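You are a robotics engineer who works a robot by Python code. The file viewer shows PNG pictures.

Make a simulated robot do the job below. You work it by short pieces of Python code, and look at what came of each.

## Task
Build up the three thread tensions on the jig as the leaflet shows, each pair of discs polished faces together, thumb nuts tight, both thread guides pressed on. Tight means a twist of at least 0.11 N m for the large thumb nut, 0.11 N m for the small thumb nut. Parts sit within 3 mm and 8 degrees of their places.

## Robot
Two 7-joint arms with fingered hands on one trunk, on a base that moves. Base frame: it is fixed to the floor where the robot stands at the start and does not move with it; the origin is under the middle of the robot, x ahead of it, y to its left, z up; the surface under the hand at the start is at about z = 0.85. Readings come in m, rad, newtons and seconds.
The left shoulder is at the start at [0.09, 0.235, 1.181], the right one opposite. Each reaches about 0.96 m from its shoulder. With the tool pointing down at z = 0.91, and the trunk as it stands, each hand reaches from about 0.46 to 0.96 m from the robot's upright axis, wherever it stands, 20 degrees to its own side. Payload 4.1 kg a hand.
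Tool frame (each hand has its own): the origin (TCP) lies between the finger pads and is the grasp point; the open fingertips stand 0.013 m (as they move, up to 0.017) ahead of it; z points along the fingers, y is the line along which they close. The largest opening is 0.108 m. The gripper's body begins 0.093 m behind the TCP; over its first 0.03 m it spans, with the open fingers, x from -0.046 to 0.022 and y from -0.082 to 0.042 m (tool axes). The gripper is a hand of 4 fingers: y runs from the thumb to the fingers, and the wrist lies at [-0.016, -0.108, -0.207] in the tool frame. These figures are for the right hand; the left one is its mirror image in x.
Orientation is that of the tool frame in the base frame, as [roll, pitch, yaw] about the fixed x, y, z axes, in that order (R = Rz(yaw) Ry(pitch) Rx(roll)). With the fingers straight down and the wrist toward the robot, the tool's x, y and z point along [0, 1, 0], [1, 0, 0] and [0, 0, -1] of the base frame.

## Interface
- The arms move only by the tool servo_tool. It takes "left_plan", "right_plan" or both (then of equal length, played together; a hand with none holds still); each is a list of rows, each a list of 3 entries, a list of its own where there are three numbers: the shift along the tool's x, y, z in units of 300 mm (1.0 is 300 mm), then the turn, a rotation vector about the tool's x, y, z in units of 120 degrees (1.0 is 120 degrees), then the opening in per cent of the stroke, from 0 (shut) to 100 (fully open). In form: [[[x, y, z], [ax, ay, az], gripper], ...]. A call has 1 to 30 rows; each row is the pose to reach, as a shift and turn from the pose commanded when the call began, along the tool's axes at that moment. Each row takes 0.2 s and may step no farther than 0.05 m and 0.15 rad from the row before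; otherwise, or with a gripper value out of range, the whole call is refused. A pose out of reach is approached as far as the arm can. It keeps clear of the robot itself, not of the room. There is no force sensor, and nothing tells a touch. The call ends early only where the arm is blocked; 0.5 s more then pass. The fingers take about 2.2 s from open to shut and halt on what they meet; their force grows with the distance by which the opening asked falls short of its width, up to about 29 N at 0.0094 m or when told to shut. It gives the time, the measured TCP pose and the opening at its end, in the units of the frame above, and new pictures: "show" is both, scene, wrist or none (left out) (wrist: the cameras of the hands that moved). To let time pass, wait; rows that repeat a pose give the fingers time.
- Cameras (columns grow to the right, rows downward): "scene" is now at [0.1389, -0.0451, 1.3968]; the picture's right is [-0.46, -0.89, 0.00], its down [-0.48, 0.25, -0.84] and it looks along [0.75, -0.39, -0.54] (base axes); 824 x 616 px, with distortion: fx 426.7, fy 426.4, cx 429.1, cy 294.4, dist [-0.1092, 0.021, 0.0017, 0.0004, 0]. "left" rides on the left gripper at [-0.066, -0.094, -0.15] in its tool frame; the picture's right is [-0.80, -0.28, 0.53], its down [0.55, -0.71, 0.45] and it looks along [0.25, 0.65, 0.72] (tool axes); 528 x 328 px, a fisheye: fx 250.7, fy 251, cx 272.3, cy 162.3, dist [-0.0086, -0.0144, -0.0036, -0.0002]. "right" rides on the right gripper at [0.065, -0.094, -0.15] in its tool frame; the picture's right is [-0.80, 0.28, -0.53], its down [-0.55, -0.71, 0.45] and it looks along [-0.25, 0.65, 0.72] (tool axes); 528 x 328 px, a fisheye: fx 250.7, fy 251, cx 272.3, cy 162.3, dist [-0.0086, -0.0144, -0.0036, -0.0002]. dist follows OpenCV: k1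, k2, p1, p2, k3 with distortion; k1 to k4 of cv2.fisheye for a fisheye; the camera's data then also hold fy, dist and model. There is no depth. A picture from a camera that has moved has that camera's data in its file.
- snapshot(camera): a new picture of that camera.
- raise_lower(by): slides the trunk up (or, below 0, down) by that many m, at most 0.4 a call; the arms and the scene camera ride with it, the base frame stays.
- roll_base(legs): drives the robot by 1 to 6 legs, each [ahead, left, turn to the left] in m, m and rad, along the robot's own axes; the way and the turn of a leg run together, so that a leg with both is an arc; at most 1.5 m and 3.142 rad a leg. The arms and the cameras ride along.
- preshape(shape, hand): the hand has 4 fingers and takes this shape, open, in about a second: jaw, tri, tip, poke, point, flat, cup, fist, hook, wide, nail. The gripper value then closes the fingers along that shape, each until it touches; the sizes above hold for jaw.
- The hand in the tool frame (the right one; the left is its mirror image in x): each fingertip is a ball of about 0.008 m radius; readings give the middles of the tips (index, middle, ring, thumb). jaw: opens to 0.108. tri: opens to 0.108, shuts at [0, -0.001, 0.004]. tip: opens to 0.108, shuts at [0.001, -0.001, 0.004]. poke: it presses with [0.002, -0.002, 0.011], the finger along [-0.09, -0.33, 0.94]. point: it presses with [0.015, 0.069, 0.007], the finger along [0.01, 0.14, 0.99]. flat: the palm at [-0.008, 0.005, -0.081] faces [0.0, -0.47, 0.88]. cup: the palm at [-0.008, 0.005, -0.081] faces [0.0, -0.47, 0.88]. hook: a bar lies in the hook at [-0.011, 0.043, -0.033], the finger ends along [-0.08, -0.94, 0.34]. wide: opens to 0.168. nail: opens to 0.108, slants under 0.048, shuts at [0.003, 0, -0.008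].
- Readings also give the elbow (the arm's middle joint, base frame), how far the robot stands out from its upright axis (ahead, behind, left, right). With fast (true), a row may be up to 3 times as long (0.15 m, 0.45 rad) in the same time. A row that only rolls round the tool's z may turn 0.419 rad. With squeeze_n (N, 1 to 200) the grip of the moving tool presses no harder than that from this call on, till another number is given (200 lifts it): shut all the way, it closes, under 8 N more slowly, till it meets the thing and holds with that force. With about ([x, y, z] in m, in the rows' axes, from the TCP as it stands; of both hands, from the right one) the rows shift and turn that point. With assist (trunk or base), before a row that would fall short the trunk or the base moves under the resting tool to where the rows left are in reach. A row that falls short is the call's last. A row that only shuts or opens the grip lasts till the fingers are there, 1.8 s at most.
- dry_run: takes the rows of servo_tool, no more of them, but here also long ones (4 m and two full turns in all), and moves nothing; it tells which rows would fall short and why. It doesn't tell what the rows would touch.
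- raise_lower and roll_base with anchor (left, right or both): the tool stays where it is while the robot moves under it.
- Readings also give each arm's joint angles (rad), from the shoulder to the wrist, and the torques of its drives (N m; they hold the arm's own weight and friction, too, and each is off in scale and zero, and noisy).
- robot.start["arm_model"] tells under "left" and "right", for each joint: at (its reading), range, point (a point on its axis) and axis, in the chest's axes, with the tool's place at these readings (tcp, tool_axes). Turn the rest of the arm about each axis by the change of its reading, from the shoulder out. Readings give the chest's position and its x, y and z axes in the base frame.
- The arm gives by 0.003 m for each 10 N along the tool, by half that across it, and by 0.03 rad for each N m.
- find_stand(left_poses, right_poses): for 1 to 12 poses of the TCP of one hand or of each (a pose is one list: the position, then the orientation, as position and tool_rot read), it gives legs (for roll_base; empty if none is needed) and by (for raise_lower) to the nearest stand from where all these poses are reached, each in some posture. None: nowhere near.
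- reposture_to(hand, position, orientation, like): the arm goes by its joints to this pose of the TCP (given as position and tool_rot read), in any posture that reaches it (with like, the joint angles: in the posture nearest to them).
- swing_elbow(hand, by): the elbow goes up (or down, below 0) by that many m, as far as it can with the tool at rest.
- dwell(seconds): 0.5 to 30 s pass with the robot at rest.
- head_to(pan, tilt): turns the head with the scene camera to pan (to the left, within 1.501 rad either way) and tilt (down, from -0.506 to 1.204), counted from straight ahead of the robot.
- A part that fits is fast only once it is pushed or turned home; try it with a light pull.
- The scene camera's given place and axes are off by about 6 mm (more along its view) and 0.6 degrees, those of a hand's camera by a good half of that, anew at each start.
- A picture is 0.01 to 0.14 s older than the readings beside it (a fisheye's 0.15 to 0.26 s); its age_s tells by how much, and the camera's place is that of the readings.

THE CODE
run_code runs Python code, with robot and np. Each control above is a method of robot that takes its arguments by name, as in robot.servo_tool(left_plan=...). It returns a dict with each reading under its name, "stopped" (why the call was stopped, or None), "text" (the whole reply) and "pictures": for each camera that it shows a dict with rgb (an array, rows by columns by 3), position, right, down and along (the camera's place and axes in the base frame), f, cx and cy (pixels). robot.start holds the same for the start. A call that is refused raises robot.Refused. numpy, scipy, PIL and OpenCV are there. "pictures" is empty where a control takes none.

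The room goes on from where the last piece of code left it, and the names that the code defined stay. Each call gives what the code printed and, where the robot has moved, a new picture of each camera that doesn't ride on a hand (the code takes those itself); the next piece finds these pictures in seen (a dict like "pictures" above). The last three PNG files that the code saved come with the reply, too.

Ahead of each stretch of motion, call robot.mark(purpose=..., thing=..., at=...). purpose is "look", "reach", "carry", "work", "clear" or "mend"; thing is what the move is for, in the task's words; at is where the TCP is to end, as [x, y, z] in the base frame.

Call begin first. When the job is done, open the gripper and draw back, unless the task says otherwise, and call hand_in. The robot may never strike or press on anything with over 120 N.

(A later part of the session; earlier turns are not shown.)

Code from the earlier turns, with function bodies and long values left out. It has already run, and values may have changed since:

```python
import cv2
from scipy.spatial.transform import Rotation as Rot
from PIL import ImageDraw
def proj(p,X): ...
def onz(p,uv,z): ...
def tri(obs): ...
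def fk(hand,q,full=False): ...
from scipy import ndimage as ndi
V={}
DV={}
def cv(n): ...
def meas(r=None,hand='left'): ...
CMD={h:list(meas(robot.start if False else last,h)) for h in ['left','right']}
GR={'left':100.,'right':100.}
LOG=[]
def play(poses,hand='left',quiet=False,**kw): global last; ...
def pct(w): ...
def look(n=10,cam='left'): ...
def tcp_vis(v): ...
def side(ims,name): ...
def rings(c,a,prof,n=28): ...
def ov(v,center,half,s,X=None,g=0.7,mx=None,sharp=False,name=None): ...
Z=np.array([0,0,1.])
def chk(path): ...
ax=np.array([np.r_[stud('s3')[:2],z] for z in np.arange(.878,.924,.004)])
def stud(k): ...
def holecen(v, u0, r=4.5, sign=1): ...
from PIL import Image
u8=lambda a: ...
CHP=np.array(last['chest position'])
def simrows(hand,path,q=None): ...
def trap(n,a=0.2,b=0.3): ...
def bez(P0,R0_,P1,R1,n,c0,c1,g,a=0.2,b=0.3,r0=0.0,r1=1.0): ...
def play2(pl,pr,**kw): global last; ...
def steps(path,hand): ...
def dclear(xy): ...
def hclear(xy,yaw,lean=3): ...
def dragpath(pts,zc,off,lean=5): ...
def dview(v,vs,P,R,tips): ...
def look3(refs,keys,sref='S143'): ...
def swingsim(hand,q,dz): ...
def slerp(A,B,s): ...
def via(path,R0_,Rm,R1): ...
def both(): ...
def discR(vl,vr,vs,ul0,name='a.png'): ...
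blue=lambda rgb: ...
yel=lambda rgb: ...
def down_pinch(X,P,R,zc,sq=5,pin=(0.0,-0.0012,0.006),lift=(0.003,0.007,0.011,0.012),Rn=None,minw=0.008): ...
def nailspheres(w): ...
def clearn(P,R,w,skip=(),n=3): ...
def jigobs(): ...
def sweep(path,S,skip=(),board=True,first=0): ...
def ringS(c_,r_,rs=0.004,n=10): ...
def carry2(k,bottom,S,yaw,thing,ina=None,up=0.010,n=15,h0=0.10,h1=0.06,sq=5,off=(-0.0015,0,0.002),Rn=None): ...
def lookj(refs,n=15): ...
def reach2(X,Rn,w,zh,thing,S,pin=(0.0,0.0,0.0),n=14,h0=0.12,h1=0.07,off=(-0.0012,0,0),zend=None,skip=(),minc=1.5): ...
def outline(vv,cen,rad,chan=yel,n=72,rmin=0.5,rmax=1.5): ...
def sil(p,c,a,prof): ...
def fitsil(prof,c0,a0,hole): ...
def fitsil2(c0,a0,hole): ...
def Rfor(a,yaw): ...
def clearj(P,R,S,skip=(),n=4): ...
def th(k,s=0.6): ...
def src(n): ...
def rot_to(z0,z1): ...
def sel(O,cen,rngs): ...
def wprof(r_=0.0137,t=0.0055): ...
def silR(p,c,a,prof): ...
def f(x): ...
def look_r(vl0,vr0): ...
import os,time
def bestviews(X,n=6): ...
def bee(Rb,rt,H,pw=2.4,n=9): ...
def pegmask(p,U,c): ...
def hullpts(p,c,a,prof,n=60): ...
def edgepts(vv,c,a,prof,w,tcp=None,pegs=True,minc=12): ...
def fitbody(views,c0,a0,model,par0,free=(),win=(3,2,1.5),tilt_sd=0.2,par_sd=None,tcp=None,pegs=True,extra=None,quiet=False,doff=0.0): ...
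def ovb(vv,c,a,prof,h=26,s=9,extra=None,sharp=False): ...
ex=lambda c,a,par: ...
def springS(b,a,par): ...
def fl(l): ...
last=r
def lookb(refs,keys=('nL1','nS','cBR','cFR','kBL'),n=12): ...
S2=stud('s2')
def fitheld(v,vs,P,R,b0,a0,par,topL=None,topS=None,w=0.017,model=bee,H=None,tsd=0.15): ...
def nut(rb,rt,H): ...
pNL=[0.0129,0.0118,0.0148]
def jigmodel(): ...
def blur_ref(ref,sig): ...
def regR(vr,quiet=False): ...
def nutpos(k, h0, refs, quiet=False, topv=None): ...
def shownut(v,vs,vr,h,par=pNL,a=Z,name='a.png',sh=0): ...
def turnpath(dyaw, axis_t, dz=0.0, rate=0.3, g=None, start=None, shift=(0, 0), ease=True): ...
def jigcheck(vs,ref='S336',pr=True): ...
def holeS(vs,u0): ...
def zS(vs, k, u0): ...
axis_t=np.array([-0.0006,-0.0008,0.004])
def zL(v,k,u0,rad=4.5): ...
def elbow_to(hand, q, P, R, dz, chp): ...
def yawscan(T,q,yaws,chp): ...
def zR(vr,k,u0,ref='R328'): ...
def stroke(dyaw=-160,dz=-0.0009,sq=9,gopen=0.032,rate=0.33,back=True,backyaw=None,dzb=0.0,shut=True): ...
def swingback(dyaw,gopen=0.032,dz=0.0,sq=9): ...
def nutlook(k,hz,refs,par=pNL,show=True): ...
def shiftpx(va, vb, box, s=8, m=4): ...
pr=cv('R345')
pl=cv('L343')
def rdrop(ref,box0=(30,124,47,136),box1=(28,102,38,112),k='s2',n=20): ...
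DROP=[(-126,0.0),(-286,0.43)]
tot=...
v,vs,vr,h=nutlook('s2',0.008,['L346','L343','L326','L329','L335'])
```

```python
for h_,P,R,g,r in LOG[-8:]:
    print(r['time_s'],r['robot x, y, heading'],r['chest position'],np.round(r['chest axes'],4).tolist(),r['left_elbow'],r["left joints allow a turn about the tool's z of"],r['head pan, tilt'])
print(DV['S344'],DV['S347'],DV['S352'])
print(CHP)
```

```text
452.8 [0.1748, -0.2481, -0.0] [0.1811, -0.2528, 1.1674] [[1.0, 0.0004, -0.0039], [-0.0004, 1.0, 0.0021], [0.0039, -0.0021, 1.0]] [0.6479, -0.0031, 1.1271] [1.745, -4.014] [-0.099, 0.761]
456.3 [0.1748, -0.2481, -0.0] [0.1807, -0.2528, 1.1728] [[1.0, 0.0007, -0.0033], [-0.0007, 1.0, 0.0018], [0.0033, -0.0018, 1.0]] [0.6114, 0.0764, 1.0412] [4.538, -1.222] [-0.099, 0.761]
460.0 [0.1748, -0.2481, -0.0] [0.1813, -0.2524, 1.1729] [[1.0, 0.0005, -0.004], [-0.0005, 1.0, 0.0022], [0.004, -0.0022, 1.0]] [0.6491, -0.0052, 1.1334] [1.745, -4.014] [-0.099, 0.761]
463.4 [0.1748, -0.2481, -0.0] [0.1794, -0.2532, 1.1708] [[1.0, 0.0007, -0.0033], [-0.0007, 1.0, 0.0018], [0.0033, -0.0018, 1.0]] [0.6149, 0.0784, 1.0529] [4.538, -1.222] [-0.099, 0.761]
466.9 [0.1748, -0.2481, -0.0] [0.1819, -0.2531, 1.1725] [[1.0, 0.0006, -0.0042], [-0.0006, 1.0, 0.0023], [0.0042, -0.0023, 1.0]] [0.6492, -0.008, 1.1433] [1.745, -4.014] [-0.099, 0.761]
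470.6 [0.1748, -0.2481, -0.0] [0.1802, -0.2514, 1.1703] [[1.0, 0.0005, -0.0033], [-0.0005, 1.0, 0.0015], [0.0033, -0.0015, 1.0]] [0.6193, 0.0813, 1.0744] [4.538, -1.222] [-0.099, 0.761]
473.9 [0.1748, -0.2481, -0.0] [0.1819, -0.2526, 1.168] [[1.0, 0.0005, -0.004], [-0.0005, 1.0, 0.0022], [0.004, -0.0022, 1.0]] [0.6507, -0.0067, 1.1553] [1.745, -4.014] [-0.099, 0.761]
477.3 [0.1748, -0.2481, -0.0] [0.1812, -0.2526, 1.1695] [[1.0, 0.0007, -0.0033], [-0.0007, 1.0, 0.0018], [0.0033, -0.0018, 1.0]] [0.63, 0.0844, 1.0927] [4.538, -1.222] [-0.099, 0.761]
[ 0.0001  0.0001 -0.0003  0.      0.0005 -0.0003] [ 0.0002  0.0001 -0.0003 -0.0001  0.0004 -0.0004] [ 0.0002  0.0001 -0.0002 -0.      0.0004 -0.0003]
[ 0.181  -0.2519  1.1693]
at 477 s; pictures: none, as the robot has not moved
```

```python
for i in range(3):
    r1,r2=stroke(dz=-0.0004); tot-=160
    vr,d,qa,qb=rdrop('R345'); DROP.append((tot,round(d,2))); print(DROP,qa,qb)
    if r1['stopped'] or d-DROP[-2][1]<0.25 or r1['left_joint torques'][6]>0.35 or r2['left_elbow'][2]>1.17: break
v,vs,vr,h=nutlook('s2',0.007,['L351','L346','L343','L326','L329','L335']); jigcheck(vs,'S352')
```

```text
end of stroke t 480.8 w 0.0202 dP [-1.1  0.1  0.9] dR [-4.  2.  0.] tau [16.18, 2.81, 9.67, 0.73, 0.5, -0.84, 0.27] tips [0.0001, 0.0163, 0.0045] [0.0007, -0.0191, 0.003]
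t=484.3 P=[ 0.6725 -0.308   0.9252] yaw=-18.1 dP(mm)=[-1.5 -0.   1.4] dR(mrad)=[-8.  1. -1.] w=0.0318 stopped=None
  tips [[0.0001, 0.0236, 0.0044], [0.0083, -0.0044, -0.0506], [0.0267, -0.0077, -0.0601], [0.0021, -0.0232, 0.0027]] 
  q [1.234, 0.555, -1.382, 2.314, 0.599, -1.621, 1.653] elbow [0.6284, 0.0821, 1.0952] tau [13.88, 0.93, 9.01, 1.42, -1.31, -0.13, 0.18]
view R354
[(-126, 0.0), (-286, 0.43), (-446, 0.73), (-606, 1.12), (-766, 1.79)] 0.982 0.991
end of stroke t 487.8 w 0.0205 dP [-2.   0.9  0.7] dR [-9.  4.  2.] tau [16.76, 1.56, 9.96, 0.9, 0.68, -0.35, 0.18] tips [-0.001, 0.016, 0.0042] [0.0001, -0.0182, 0.0029]
t=491.2 P=[ 0.6722 -0.3085  0.9244] yaw=-17.9 dP(mm)=[-1.8 -0.5  1. ] dR(mrad)=[-9.  1.  1.] w=0.0323 stopped=None
  tips [[-0.0003, 0.0238, 0.0043], [0.0089, -0.0042, -0.0512], [0.0271, -0.0076, -0.0603], [0.0022, -0.0239, 0.0021]] 
  q [1.248, 0.565, -1.4, 2.316, 0.6, -1.602, 1.672] elbow [0.6245, 0.0865, 1.1013] tau [13.91, 1.56, 9.52, 1.37, -1.36, -0.06, 0.13]
view R355
[(-126, 0.0), (-286, 0.43), (-446, 0.73), (-606, 1.12), (-766, 1.79), (-926, 2.26)] 0.983 0.986
end of stroke t 494.9 w 0.0214 dP [-2.2  1.   1.1] dR [-5.  3.  4.] tau [17.09, 0.88, 11.15, 0.67, 0.59, 0.36, 0.2] tips [0.0003, 0.0167, 0.004] [0.0009, -0.0176, 0.0022]
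t=498.3 P=[ 0.6703 -0.3069  0.9248] yaw=-18.1 dP(mm)=[-3.7  1.1  1.8] dR(mrad)=[-8.  2. -1.] w=0.0344 stopped=None
  tips [[-0.0001, 0.024, 0.0037], [0.0098, -0.0049, -0.0515], [0.0272, -0.0085, -0.0599], [0.0017, -0.0237, 0.0033]] 
  q [1.269, 0.571, -1.424, 2.32, 0.602, -1.587, 1.691] elbow [0.6265, 0.0867, 1.1087] tau [13.88, 1.39, 9.58, 1.49, -1.28, -0.2, 0.12]
view R356
[(-126, 0.0), (-286, 0.43), (-446, 0.73), (-606, 1.12), (-766, 1.79), (-926, 2.26), (-1086, 2.61)] 0.987 0.985
view L357
L357 dv [-0.7  0.9 -0.2 -0.4 -0.4  3.2] res {'tC': [0.2, 0.1], 'tw': [0.1, 0.1], 'tn': [0.2, 0.1], 'kFR': [-0.5, -0.2], 'kFL': [0.3, 0.4], 'kBL': [-0.1, -0.5], 'p1t': [-0.1, -0.3], 'p2t': [-0.4, 0.1]}
view S358
tcp [ 0.6706 -0.3066  0.9267] [-3.4  1.3  3.7]
view R359
tri [0.37 0.81 6.14] [[ 0.31  0.1 ]
 [ 0.02 -0.18]] in hand [-0.6  1.5 -2.2] zL (np.float64(7.2), array([275.27, 204.49]), 1.02) zR (6.75, array([ 32.02, 108.52]), 0.02)
L357 org (252, 180) s 11 width 616
S358 org (421, 343) s 15 width 540
R359 org (18, 94) s 14 width 448
{'FL': (-1.875, 6.0, 0.94), 'FR': (-0.75, 3.125, 0.99), 'BR': (-0.125, 3.75, 0.96), 'g2': (-0.5, 3.25, 0.99), 'text': (0.25, 3.125, 0.98), 'leaf': (-0.5, 3.875, 0.97), 'leaf2': (-1.5, 4.125, 0.99), 'boardFL': (0.0, 2.0, 0.99)}
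at 498 s; pictures: scene, a.png
```

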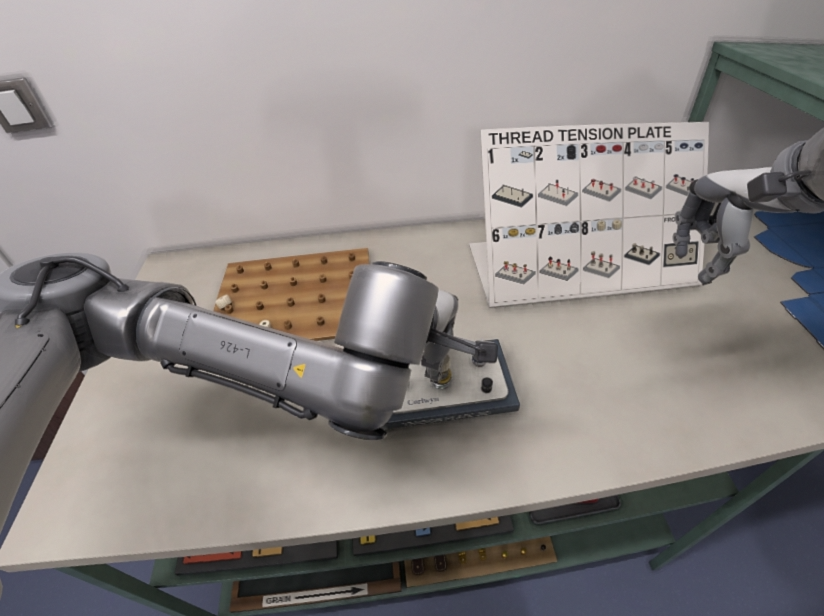

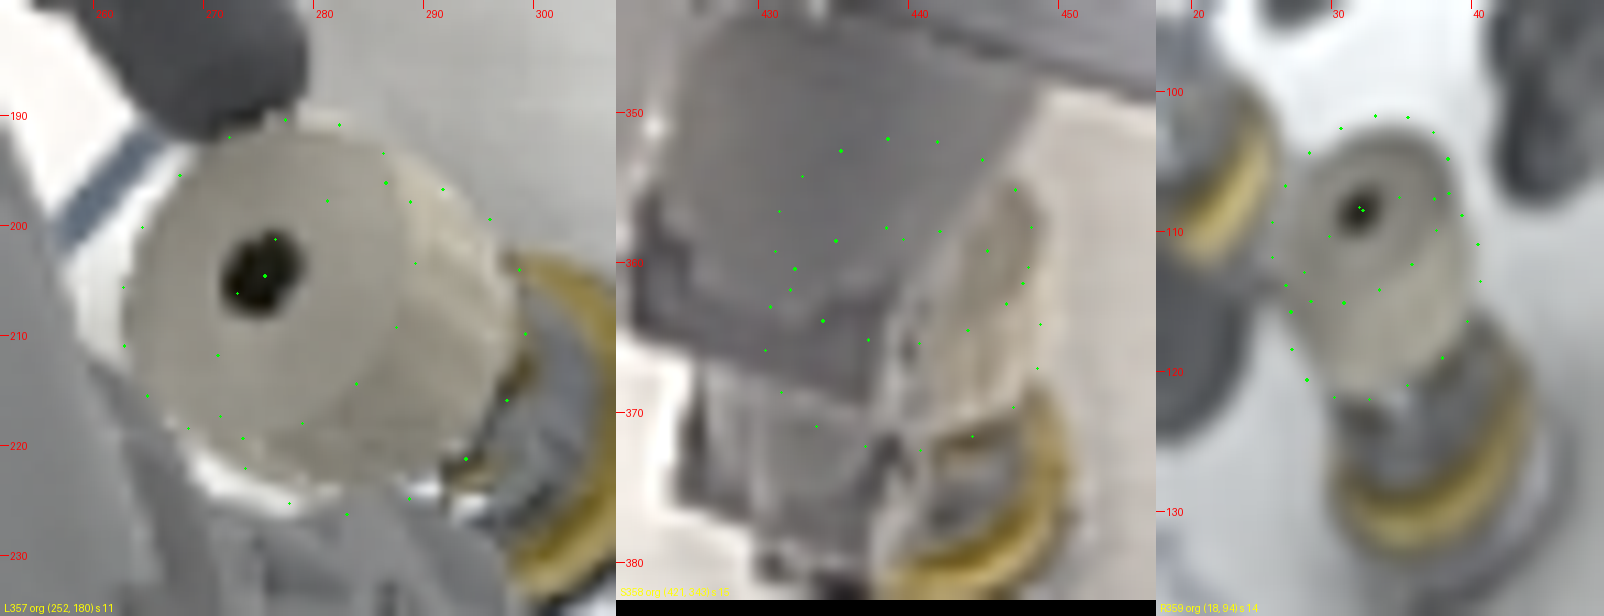

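```python
def stroke(dyaw=-160,dz=-0.0004,sq=9,gopen=0.032,rate=0.33,back=True,backyaw=None,dzb=0.0,shut=True,adj=None):
    P0,Rc=CMD['left']; pre=[]
    if adj is not None:
        P0=P0+np.array(adj); pre=[(P0,Rc,GR['left'])]
    fw=pre+([(P0,Rc,0)] if shut else [])+turnpath(dyaw,axis_t,dz=dz,rate=rate,g=0,start=(P0,Rc))
    res=simrows('left',fw); assert res[1]<0.001 and res[2]>0.05,res
    r1=play(fw,squeeze_n=sq,quiet=True); P,R=meas(r1,'left'); e=Rot.from_matrix(R@CMD['left'][1].T).as_rotvec()
    print('end of stroke t',r1['time_s'],'w',r1['left_grip_width'],'dP',((P-CMD['left'][0])*1000).round(1),'dR',(e*1000).round(0),'tau',r1['left_joint torques'],'tips',r1['left_fingertips'][0],r1['left_fingertips'][3])
    if r1['stopped'] or not back: return r1,None
    return r1,swingback(-dyaw if backyaw is None else backyaw,gopen,dzb,sq)
for i in range(3):
    r1,r2=stroke(dz=-0.0004,adj=[0.0007,-0.0003,-0.0015] if i==0 else None); tot-=160
    vr,d,qa,qb=rdrop('R345'); DROP.append((tot,round(d,2))); print(DROP[-4:],qa,qb)
    if r1['stopped'] or d-DROP[-2][1]<0.25 or r1['left_joint torques'][6]>0.35 or r2['left_elbow'][2]>1.17: break
v,vs,vr,h=nutlook('s2',0.006,['L357','L351','L346','L343','L326','L329','L335']); jigcheck(vs,'S358')
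```

```text
end of stroke t 502.0 w 0.021 dP [-1.7  0.7  1.2] dR [-5.  4.  5.] tau [16.29, 3.57, 9.81, -0.41, 0.2, -0.66, 0.14] tips [-0.0002, 0.0166, 0.0038] [0.0017, -0.0184, 0.0025]
t=505.4 P=[ 0.6721 -0.3078  0.9208] yaw=-17.9 dP(mm)=[-2.6  0.5 -0.3] dR(mrad)=[-10.   0.   1.] w=0.0327 stopped=None
  tips [[0.0011, 0.0239, 0.0042], [0.0092, -0.0044, -0.0511], [0.027, -0.008, -0.0601], [0.0012, -0.0237, 0.0028]] 
  q [1.257, 0.565, -1.412, 2.313, 0.6, -1.593, 1.679] elbow [0.6294, 0.0848, 1.1053] tau [13.63, 2.04, 9.33, 1.3, -1.33, -0.11, 0.14]
view R360
[(-766, 1.79), (-926, 2.26), (-1086, 2.61), (-1246, 3.35)] 0.984 0.986
end of stroke t 509.1 w 0.0213 dP [-2.7  1.1  0.8] dR [-4.  3.  4.] tau [17.03, 3.11, 10.32, -0.9, 0.04, 0.18, 0.13] tips [0.0004, 0.0153, 0.0047] [0.0014, -0.0186, 0.0027]
t=512.7 P=[ 0.6726 -0.3083  0.9221] yaw=-18.2 dP(mm)=[-2.1 -0.   1.4] dR(mrad)=[-7. -3. -3.] w=0.0329 stopped=None
  tips [[0.0, 0.0231, 0.0042], [0.0091, -0.004, -0.0513], [0.0274, -0.0075, -0.0598], [0.002, -0.0237, 0.0037]] 
  q [1.253, 0.562, -1.412, 2.311, 0.597, -1.595, 1.674] elbow [0.6272, 0.0821, 1.1036] tau [13.62, 1.0, 9.17, 1.9, -1.12, -0.18, 0.13]
view R361
[(-926, 2.26), (-1086, 2.61), (-1246, 3.35), (-1406, 3.55)] 0.981 0.986
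view L362
L362 dv [-0.4 -0.4  1.7 -0.2 -0.2 16.3] res {'tC': [0.1, -0.1], 'tw': [0.0, -0.1], 'tn': [0.1, -0.1], 'kFR': [-0.0, 0.0], 'p1t': [-0.1, 3.1], 'p2t': [-0.0, -0.2], 'kBL': [-0.3, 0.4]}
view S363
tcp [ 0.6721 -0.3072  0.9231] [-2.7  1.1  2.3]
view R364
tri [0.21 0.92 5.46] [[ 0.28  0.09]
 [ 0.02 -0.16]] in hand [-0.6 -0.2 -5.2] zL (np.float64(6.35), array([273.79, 205.08]), 1.22) zR (5.95, array([ 32.09, 109.01]), 0.06)
L362 org (251, 180) s 11 width 616
S363 org (421, 343) s 15 width 540
R364 org (18, 95) s 14 width 448
{'FL': (3.875, 0.125, 0.98), 'FR': (0.25, -0.875, 1.0), 'BR': (0.125, -0.75, 0.99), 'g2': (0.25, -0.875, 1.0), 'text': (0.0, -1.0, 0.98), 'leaf': (0.25, -1.0, 0.99), 'leaf2': (0.375, -1.0, 1.0), 'boardFL': (4.5, 4.625, 0.99)}
at 513 s; pictures: scene, a.png
```

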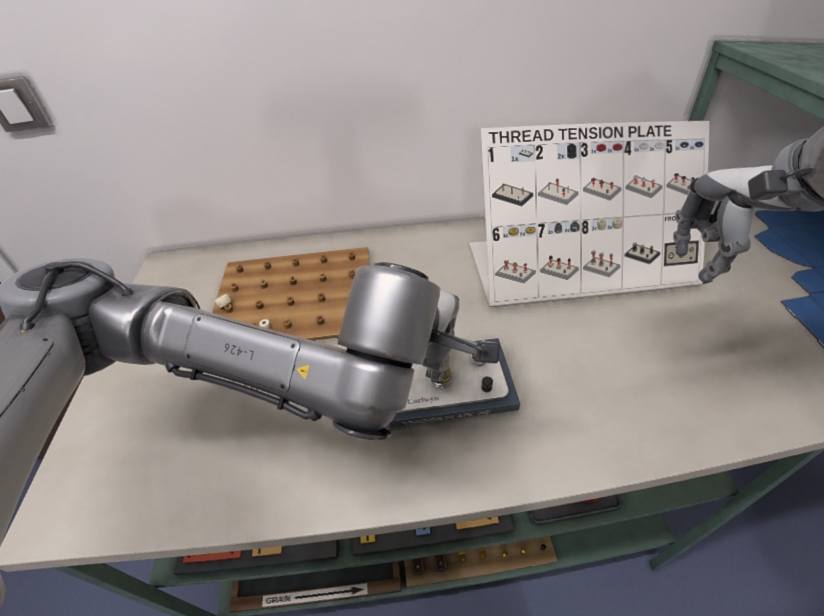

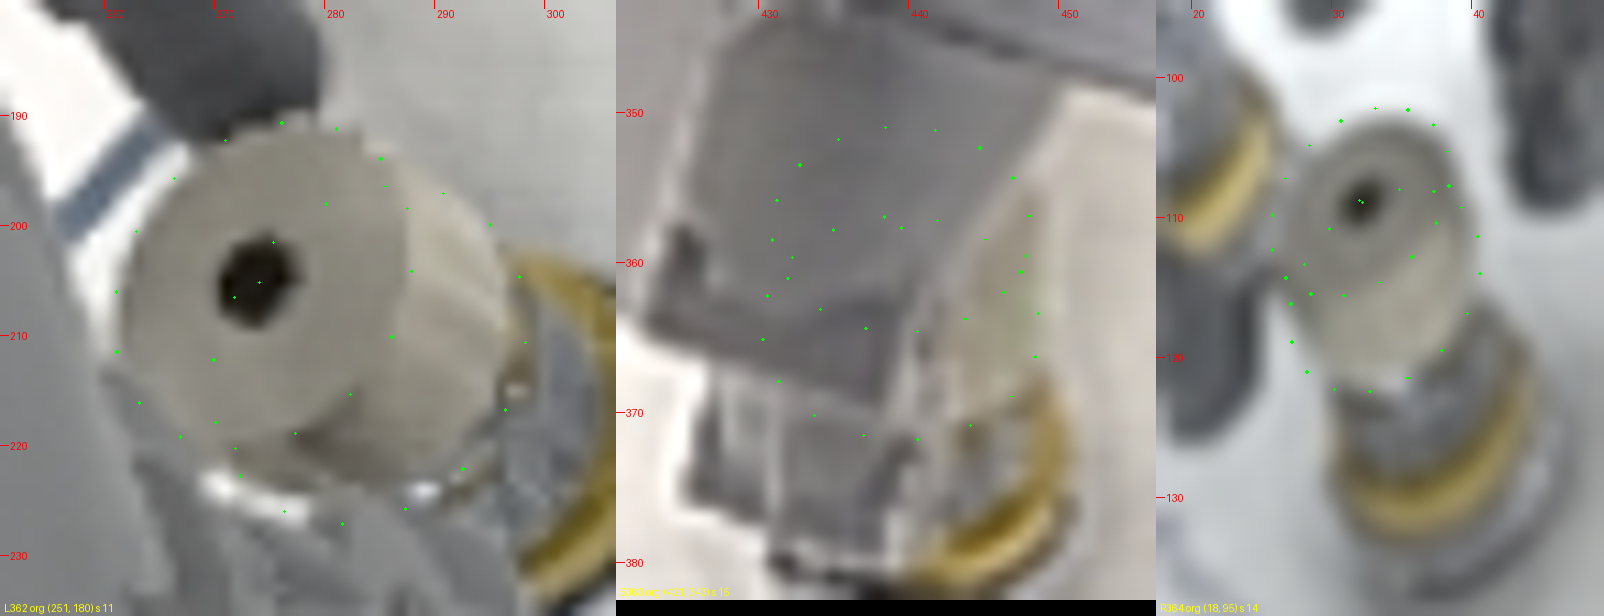

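```python
rs=[robot.snapshot(camera='left') for i in range(6)]
print([k for k in rs[0] if k!='pictures'])
for r_ in rs: print(r_.get('left_joint torques'),r_.get('time_s'))
q=last['left_joint angles']; p,Rr,pts,axs=fk('left',q,True); print('axis7 in tool',(Rr.T@axs[6]).round(3),'point',(Rr.T@(pts[6]-p)).round(3), 'axis6',(Rr.T@axs[5]).round(3))
```

```text
['stopped', 'text', 'taken']
None None
None None
None None
None None
None None
None None
axis7 in tool [-0.    -0.602 -0.799] point [ 0.016 -0.075 -0.163] axis6 [ 0.103 -0.794  0.599]
at 513 s; pictures: none, as the robot has not moved
```

```python
r1,_=stroke(dz=-0.0003,sq=12,back=False); tot-=160
v,vs,P,R=lookj(['L341','L338','L362'] if 'L338' in V else ['L341','L362']); jigcheck(vs,'S342'); 
print(zL(v,'s2',proj(cv(v),S2+[0,0,0.0055])[0]))
X=np.r_[rings(S2+[0,0,0.0055],Z,[(pNL[1],0),(pNL[0],-pNL[2])],16),[S2+[0,0,0.0055]]]
side([ov('L341',S2+[0,0,0.002],(28,28),11,X),ov(v,S2,(28,28),11,X),ov(vs,S2-[0,0,0.008],(18,20),15,X,sharp=True)],'a.png'); time.sleep(0.3)
```

```text
end of stroke t 516.2 w 0.0212 dP [-1.7  1.4 -0. ] dR [-4.  2.  9.] tau [16.37, 1.86, 10.13, -0.29, 0.45, -0.14, 0.06] tips [-0.0003, 0.0158, 0.0042] [0.0001, -0.0182, 0.003]
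view L365
L365 dv [-0.  -0.2 -0.1 -1.4 -0.1 -0.6] res {'tw': [0.0, 0.1], 'tn': [0.0, 0.1], 'kFL': [-0.1, 0.2], 'tC': [0.2, 0.1], 'kBL': [-0.1, -0.0], 'p1t': [0.2, -0.1], 'p2t': [-3.7, -2.2]}
view S366
tcp [ 0.6707 -0.3083  0.9225] [-2.5  1.1  2. ]
{'FL': (0.625, 2.375, 0.98), 'FR': (-0.375, 2.5, 0.99), 'BR': (-0.125, 2.75, 1.0), 'g2': (-0.125, 2.75, 0.99), 'text': (0.25, 2.625, 0.98), 'leaf': (-0.125, 3.125, 0.98), 'leaf2': (-1.0, 3.375, 0.99), 'boardFL': (1.875, 2.375, 0.98)}
(np.float64(5.65), array([273.56, 204.86]), 1.14)
L341 org (251, 182) s 11 width 616
L365 org (248, 180) s 11 width 616
S366 org (422, 344) s 15 width 540
at 516 s; pictures: scene, a.png
```

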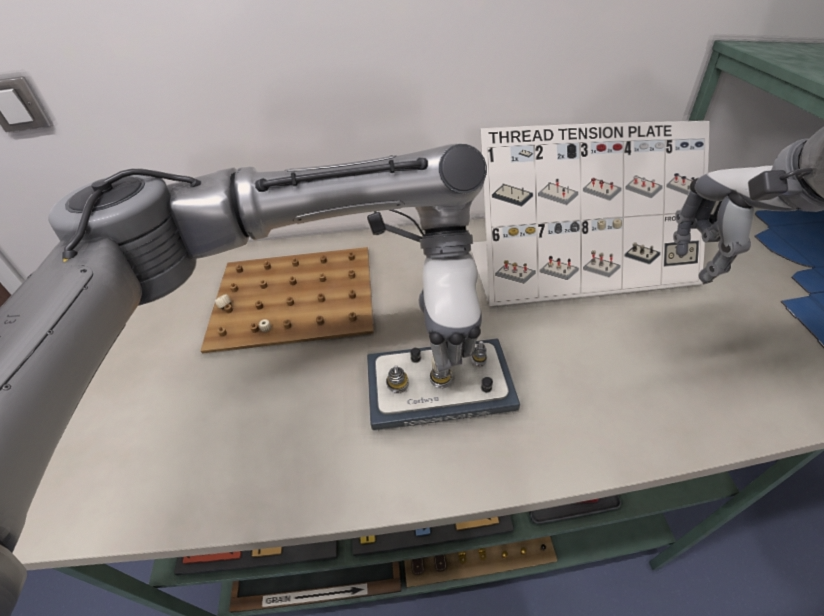

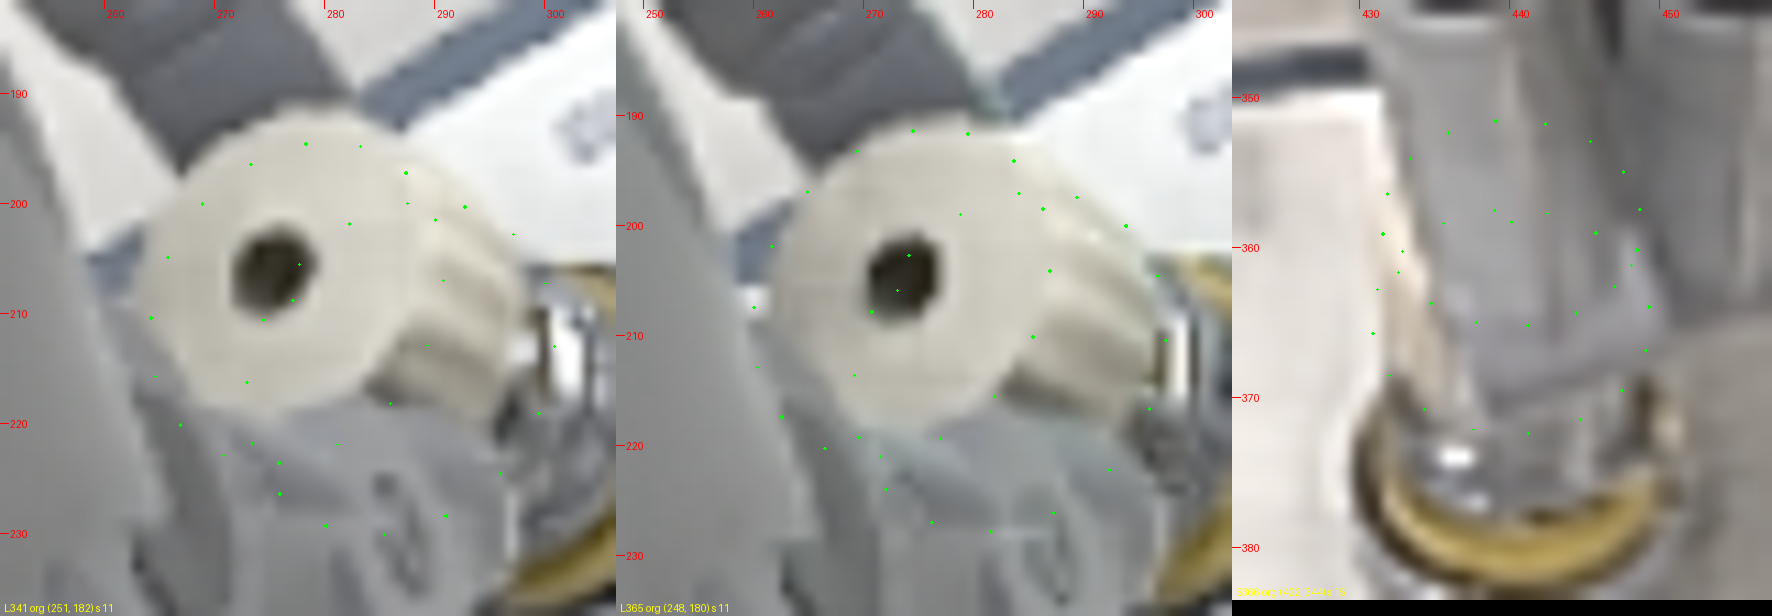

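```python
def flutes(v,h,par=pNL,zs=(0.003,0.005,0.007,0.009),step=2):
    # brightness round the nut's side against the angle in the base frame
    p=cv(v); th=np.arange(0,360,step); I=p['rgb'].mean(2).astype(float); out=np.zeros(len(th))
    for z in zs:
        r_=par[1]+(par[0]-par[1])*z/par[2]; X=h+np.c_[r_*np.cos(np.radians(th)),r_*np.sin(np.radians(th)),-z*np.ones(len(th))]
        U=proj(p,X); out+=ndi.map_coordinates(I,[U[:,1],U[:,0]],order=3)/len(zs)
    d=p['position']-h; return th,out,np.degrees(np.arctan2(d[1],d[0]))
def holetop(v,k,hz):
    u_,_=holecen(v,proj(cv(v),stud(k)+[0,0,hz])[0],4.5,-1); return onz(cv(v),np.array([u_]),stud(k)[2]+hz)[0]
def rect(v,h,s=22,n=520):
    # the picture rectified onto the plane of the nut's top, base axes (x up)
    g=(np.arange(n)-n/2)/s/1000; YY,XX=np.meshgrid(-g,-g); X=np.c_[h[0]+XX.ravel(),h[1]+YY.ravel(),np.full(n*n,h[2])]
    U=proj(cv(v),X); I=V[v]['rgb'].astype(float)
    return np.stack([ndi.map_coordinates(I[...,c],[U[:,1],U[:,0]],order=3).reshape(n,n) for c in range(3)],-1)
va=v
P0,Rc=CMD['left']; path=[(P0,Rc,0)]+turnpath(-12,axis_t,rate=0.07,g=0,ease=False); path+=[path[-1]]
res=simrows('left',path); print(np.round(res[1:5],3),res[0].round(2)); assert chk(path)
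r=play(path,squeeze_n=16)
v,vs,P,R=lookj([va]); jigcheck(vs,'S366')
X=np.zeros((0,3))+S2
side([ov(va,S2,(28,28),11,X),ov(v,S2,(28,28),11,X)],'a.png')
import matplotlib; matplotlib.use('Agg'); import matplotlib.pyplot as plt
fig,ax=plt.subplots(2,1,figsize=(10,6))
for k_,yw in ((va,-178),(v,-190)):
    th,f,c_=flutes(k_,holetop(k_,'s2',0.0054)); t_=(th-c_+180)%360-180; o=np.argsort(t_); m=np.abs(t_[o])<85
    ax[0].plot(t_[o][m],f[o][m],label=k_); ax[1].plot((t_[o]+c_)[m],f[o][m])
ax[0].set_title('angle from camera'); ax[1].set_title('angle in base'); ax[0].legend(); fig.savefig('b.png'); plt.close(fig); time.sleep(0.3)
```

```text
[0.    0.24  0.24  1.169] [ 1.51  0.32 -1.28  1.47  2.16 -1.77 -1.81]
5 every row is in reach
t=517.7 P=[ 0.6709 -0.3084  0.9205] yaw=170.6 dP(mm)=[-2.1  0.8  0.1] dR(mrad)=[-3.  6. 10.] w=0.0202 stopped=None
  tips [[-0.0011, 0.0157, 0.0042], [0.0083, -0.0018, -0.0649], [0.0275, -0.0043, -0.0711], [0.0007, -0.0189, 0.0027]] 
  q [1.506, 0.333, -1.286, 1.501, 2.159, -1.742, -1.801] elbow [0.6503, -0.0244, 1.1746] tau [16.56, 0.59, 10.44, 0.81, 0.71, 0.4, 0.02]
view L367
L367 dv [-1.3 -1.1 -0.1 -0.2  0.3 -6.9] res {'tC': [0.1, -0.2], 'tw': [0.2, -0.2], 'tn': [0.1, -0.3], 'kFL': [0.1, 0.0], 'kBL': [-0.1, 0.1], 'p1t': [-0.9, 1.1]}
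view S368
tcp [ 0.6705 -0.3087  0.9228] [-2.5  0.5  2.4]
{'FL': (0.25, 0.5, 0.99), 'FR': (0.25, 0.375, 1.0), 'BR': (0.125, 0.25, 0.99), 'g2': (0.125, 0.375, 0.99), 'text': (0.375, 0.375, 0.96), 'leaf': (0.25, 0.375, 0.96), 'leaf2': (0.0, 0.625, 1.0), 'boardFL': (0.25, 0.25, 0.99)}
L365 org (248, 180) s 11 width 616
L367 org (249, 180) s 11 width 616
Traceback (most recent call last):
  File "code292", line 23, in <module>
    import matplotlib; matplotlib.use('Agg'); import matplotlib.pyplot as plt
    ^^^^^^^^^^^^^^^^^
ModuleNotFoundError: No module named 'matplotlib'
at 518 s; pictures: scene, a.png
```

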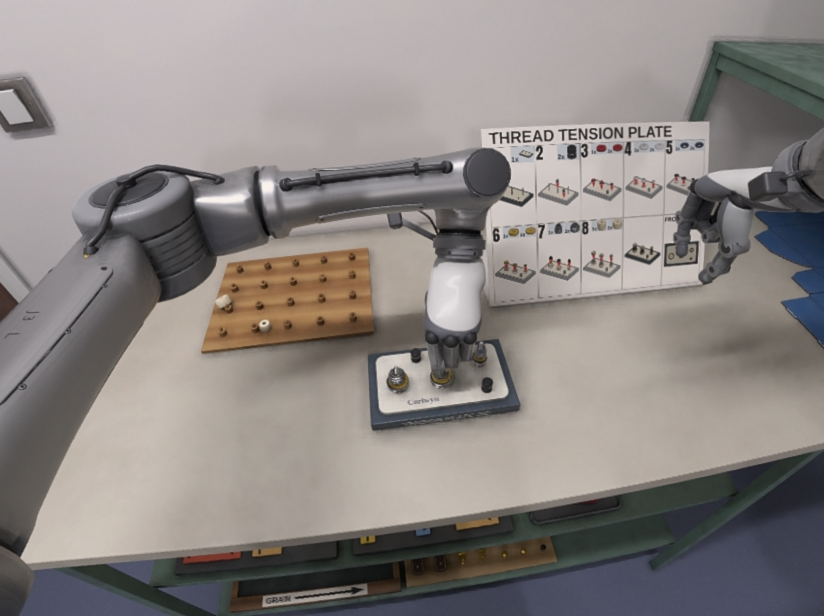

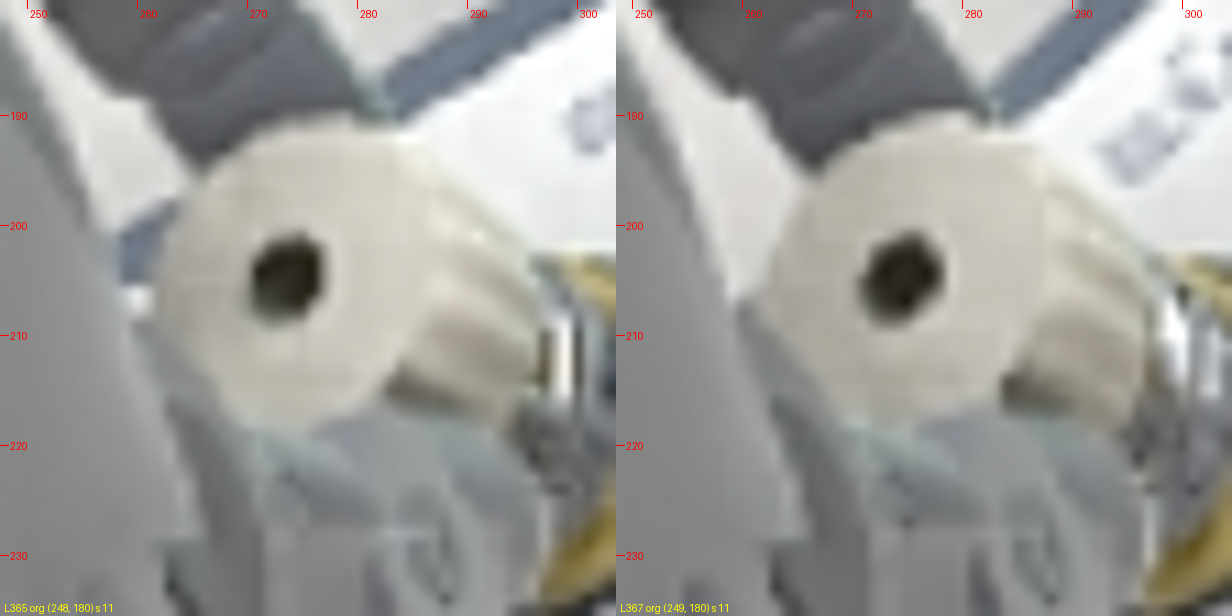

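```python
def plot(curves,name,size=(1100,330),xl=None):
    im=Image.new('RGB',size,'white'); d=ImageDraw.Draw(im); cols=['red','blue','green','black','orange','purple']
    x0,x1=xl or (min(c[0].min() for c in curves),max(c[0].max() for c in curves)); y0=min(c[1].min() for c in curves); y1=max(c[1].max() for c in curves)
    for t in range(int(np.ceil(x0/10)*10),int(x1)+1,10):
        x=(t-x0)/(x1-x0)*size[0]; d.line([x,0,x,size[1]],fill=(220,220,220)); d.text((x+2,2),str(t),fill='black')
    for c,col in zip(curves,cols): d.line([((a-x0)/(x1-x0)*size[0],size[1]-5-(b-y0)/(y1-y0)*(size[1]-25)) for a,b in zip(c[0],c[1])],fill=col,width=2)
    return im
def fluteplot(views,k,hz,par=pNL,name='b.png',lim=(-55,70)):
    A=[];B=[]
    for k_ in views:
        th,f,c_=flutes(k_,holetop(k_,k,hz),par,step=1); t_=(th-c_+180)%360-180; o=np.argsort(t_); t_=t_[o]; f=f[o]; f=f-ndi.gaussian_filter1d(f,12); m=(t_>lim[0])&(t_<lim[1])
        A.append((t_[m],f[m])); B.append((t_[m]+c_,f[m])); print(k_,'camera at',round(c_,1))
    im=Image.new('RGB',(1100,660)); im.paste(plot(A,name),(0,0)); im.paste(plot(B,name),(0,330)); im.save(name); time.sleep(0.3)
fluteplot([va,v],'s2',0.0054)
ims=[Image.fromarray(u8((rect(k_,holetop(k_,'s2',0.0054),16,640)-120)*2.2)) for k_ in (va,v)]; side(ims,'a.png'); time.sleep(0.3)
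```

```text
L365 camera at 34.0
L367 camera at 21.4
at 518 s; pictures: b.png, a.png
```

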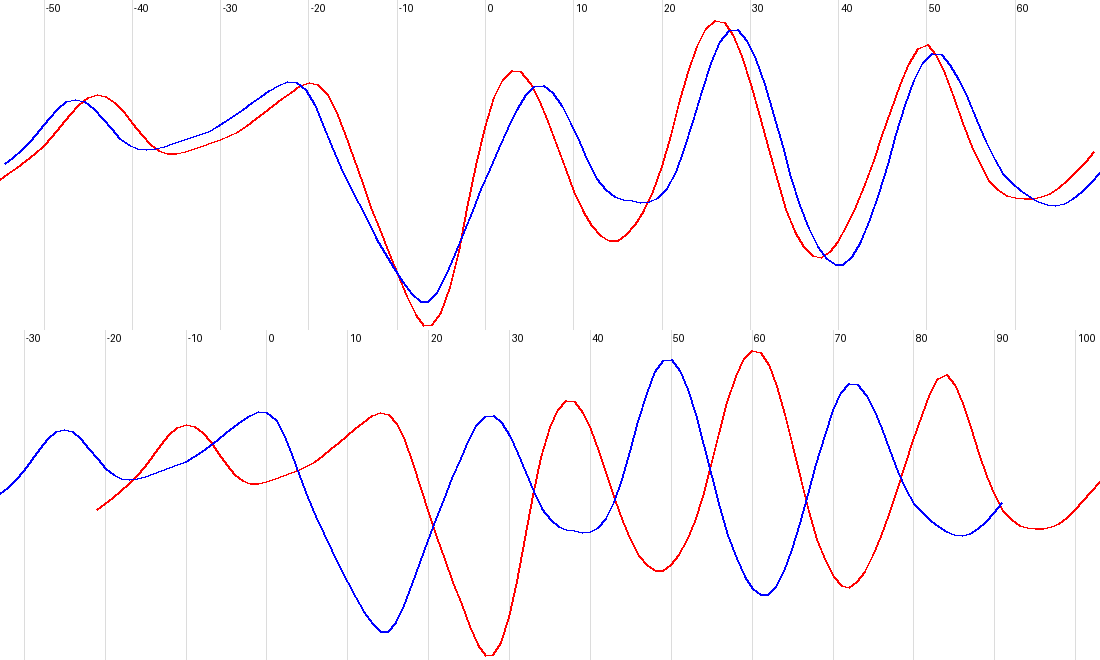

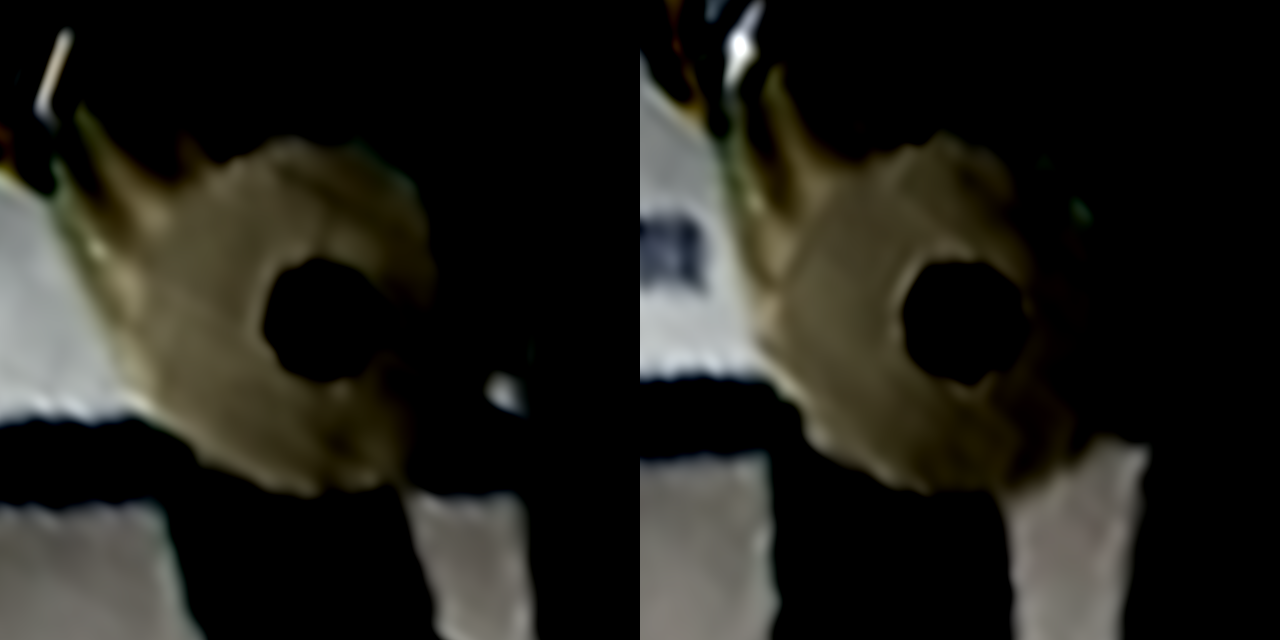

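```python
vb=v
path=turnpath(-10,axis_t,rate=0.07,g=0,ease=False); path+=[path[-1]]
res=simrows('left',path); print(np.round(res[1:5],3),res[0].round(2)); assert chk(path)
r=play(path,squeeze_n=16)
v,vs,P,R=lookj([vb]); jigcheck(vs,'S366')
fluteplot([va,vb,v],'s2',0.0054)
```

```text
[0.    0.167 0.167 1.171] [ 1.53  0.29 -1.29  1.46  2.13 -1.84 -1.95]
4 every row is in reach
t=519.0 P=[ 0.6709 -0.3082  0.9205] yaw=160.4 dP(mm)=[-2.   0.9  0.1] dR(mrad)=[-4.  3.  7.] w=0.02 stopped=None
  tips [[-0.0011, 0.0157, 0.0042], [0.0083, -0.0018, -0.0649], [0.0275, -0.0043, -0.0711], [0.0007, -0.0189, 0.0027]] 
  q [1.566, 0.305, -1.351, 1.489, 2.175, -1.778, -1.957] elbow [0.6519, -0.0451, 1.1886] tau [16.52, 2.35, 9.79, 0.59, 0.46, -0.64, 0.04]
view L369
L369 dv [ 1.6  0.3  0.1  0.2 -0.3 -2.2] res {'tC': [0.2, -0.3], 'tw': [0.1, -0.2], 'kFL': [0.1, 0.0], 'kBL': [0.0, -0.0], 'p1t': [-0.6, 1.0]}
view S370
tcp [ 0.6707 -0.3086  0.9228] [-2.2  0.5  2.4]
{'FL': (-0.125, -0.25, 0.99), 'FR': (0.125, -0.375, 1.0), 'BR': (0.0, -0.625, 0.94), 'g2': (0.0, -0.375, 0.99), 'text': (-0.125, -0.25, 0.96), 'leaf': (0.125, -0.375, 0.72), 'leaf2': (0.125, -0.5, 1.0), 'boardFL': (-0.375, -0.375, 0.99)}
L365 camera at 34.0
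L367 camera at 21.4
L369 camera at 11.8
at 519 s; pictures: scene, b.png
```

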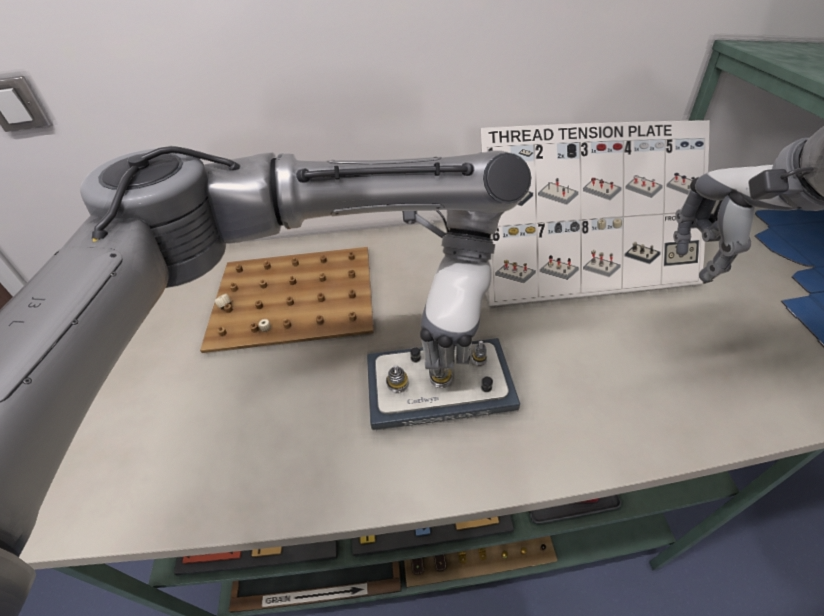

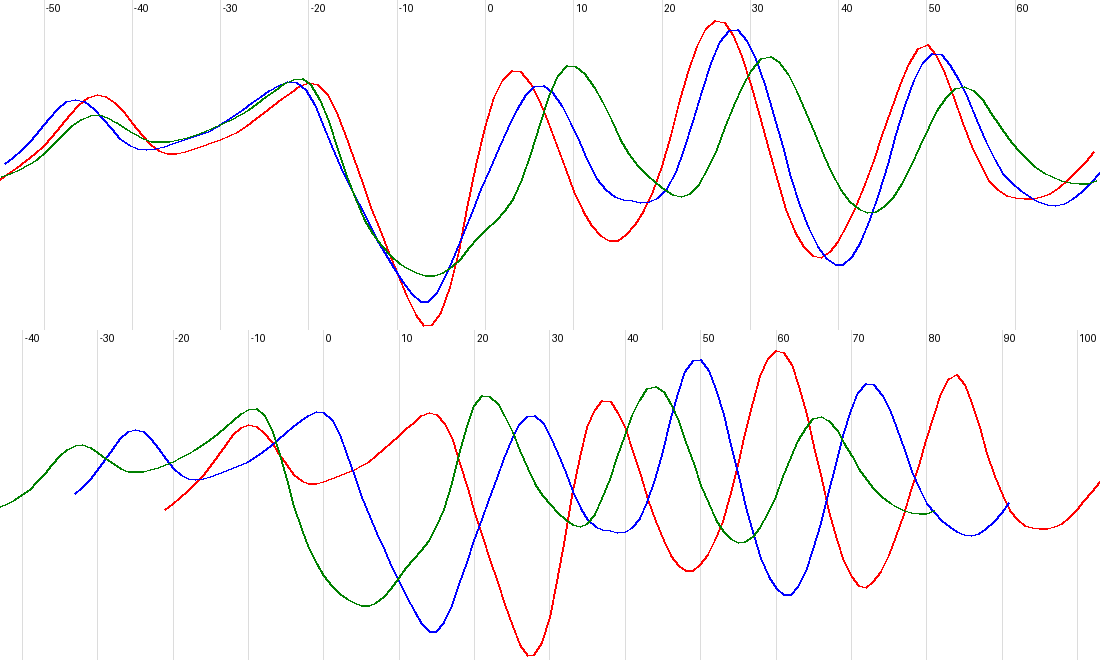

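```python
vc=v; rl=last
P0,Rc=CMD['left']; g=pct(0.032)
r=play([(P0,Rc,g),(P0,Rc,g)],squeeze_n=16)
v,vs,P,R=lookj([vc]); 
print('dtau',(np.array(r['left_joint torques'])-np.array(rl['left_joint torques'])).round(2))
Pc,Rc_=tcp_vis(vc); print('vision: hand turned by (mrad, base)',(Rot.from_matrix(R@Rc_.T).as_rotvec()*1000).round(1),'moved',((P-Pc)*1000).round(2))
fluteplot([vb,vc,v],'s2',0.0054)
side([Image.fromarray(u8(V[k_]['rgb'])).resize((792,492),Image.LANCZOS) for k_ in (vc,v)],'a.png'); time.sleep(0.3)
```

```text
t=520.7 P=[ 0.6702 -0.3087  0.9222] yaw=160.1 dP(mm)=[-2.7  0.4  1.8] dR(mrad)=[-1.  3.  2.] w=0.0331 stopped=None
  tips [[-0.0011, 0.0235, 0.0036], [0.0095, -0.0045, -0.054], [0.0272, -0.0085, -0.0599], [0.0017, -0.0243, 0.0028]] 
  q [1.566, 0.305, -1.351, 1.489, 2.173, -1.78, -1.958] elbow [0.6519, -0.0451, 1.1886] tau [16.77, 4.25, 9.86, -0.88, 0.03, -0.76, 0.14]
view L371
L371 dv [ 0.2 -0.7 -0.1 -0.7 -0.1 -1.4] res {'tC': [0.1, 0.0], 'tw': [-0.0, -0.0], 'tn': [0.1, 0.2], 'kFR': [-0.1, -2.7], 'kFL': [-0.1, 0.1], 'kBL': [0.3, -0.0], 'p1t': [-0.1, 0.1]}
view S372
tcp [ 0.6699 -0.3085  0.9227] [-3.   0.6  2.2]
dtau [ 0.25  1.9   0.07 -1.47 -0.43 -0.12  0.1 ]
vision: hand turned by (mrad, base) [ 0.4  2.4 -4.5] moved [-0.76  0.11 -0.11]
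L367 camera at 21.4
L369 camera at 11.8
L371 camera at 11.5
at 521 s; pictures: scene, b.png, a.png
```

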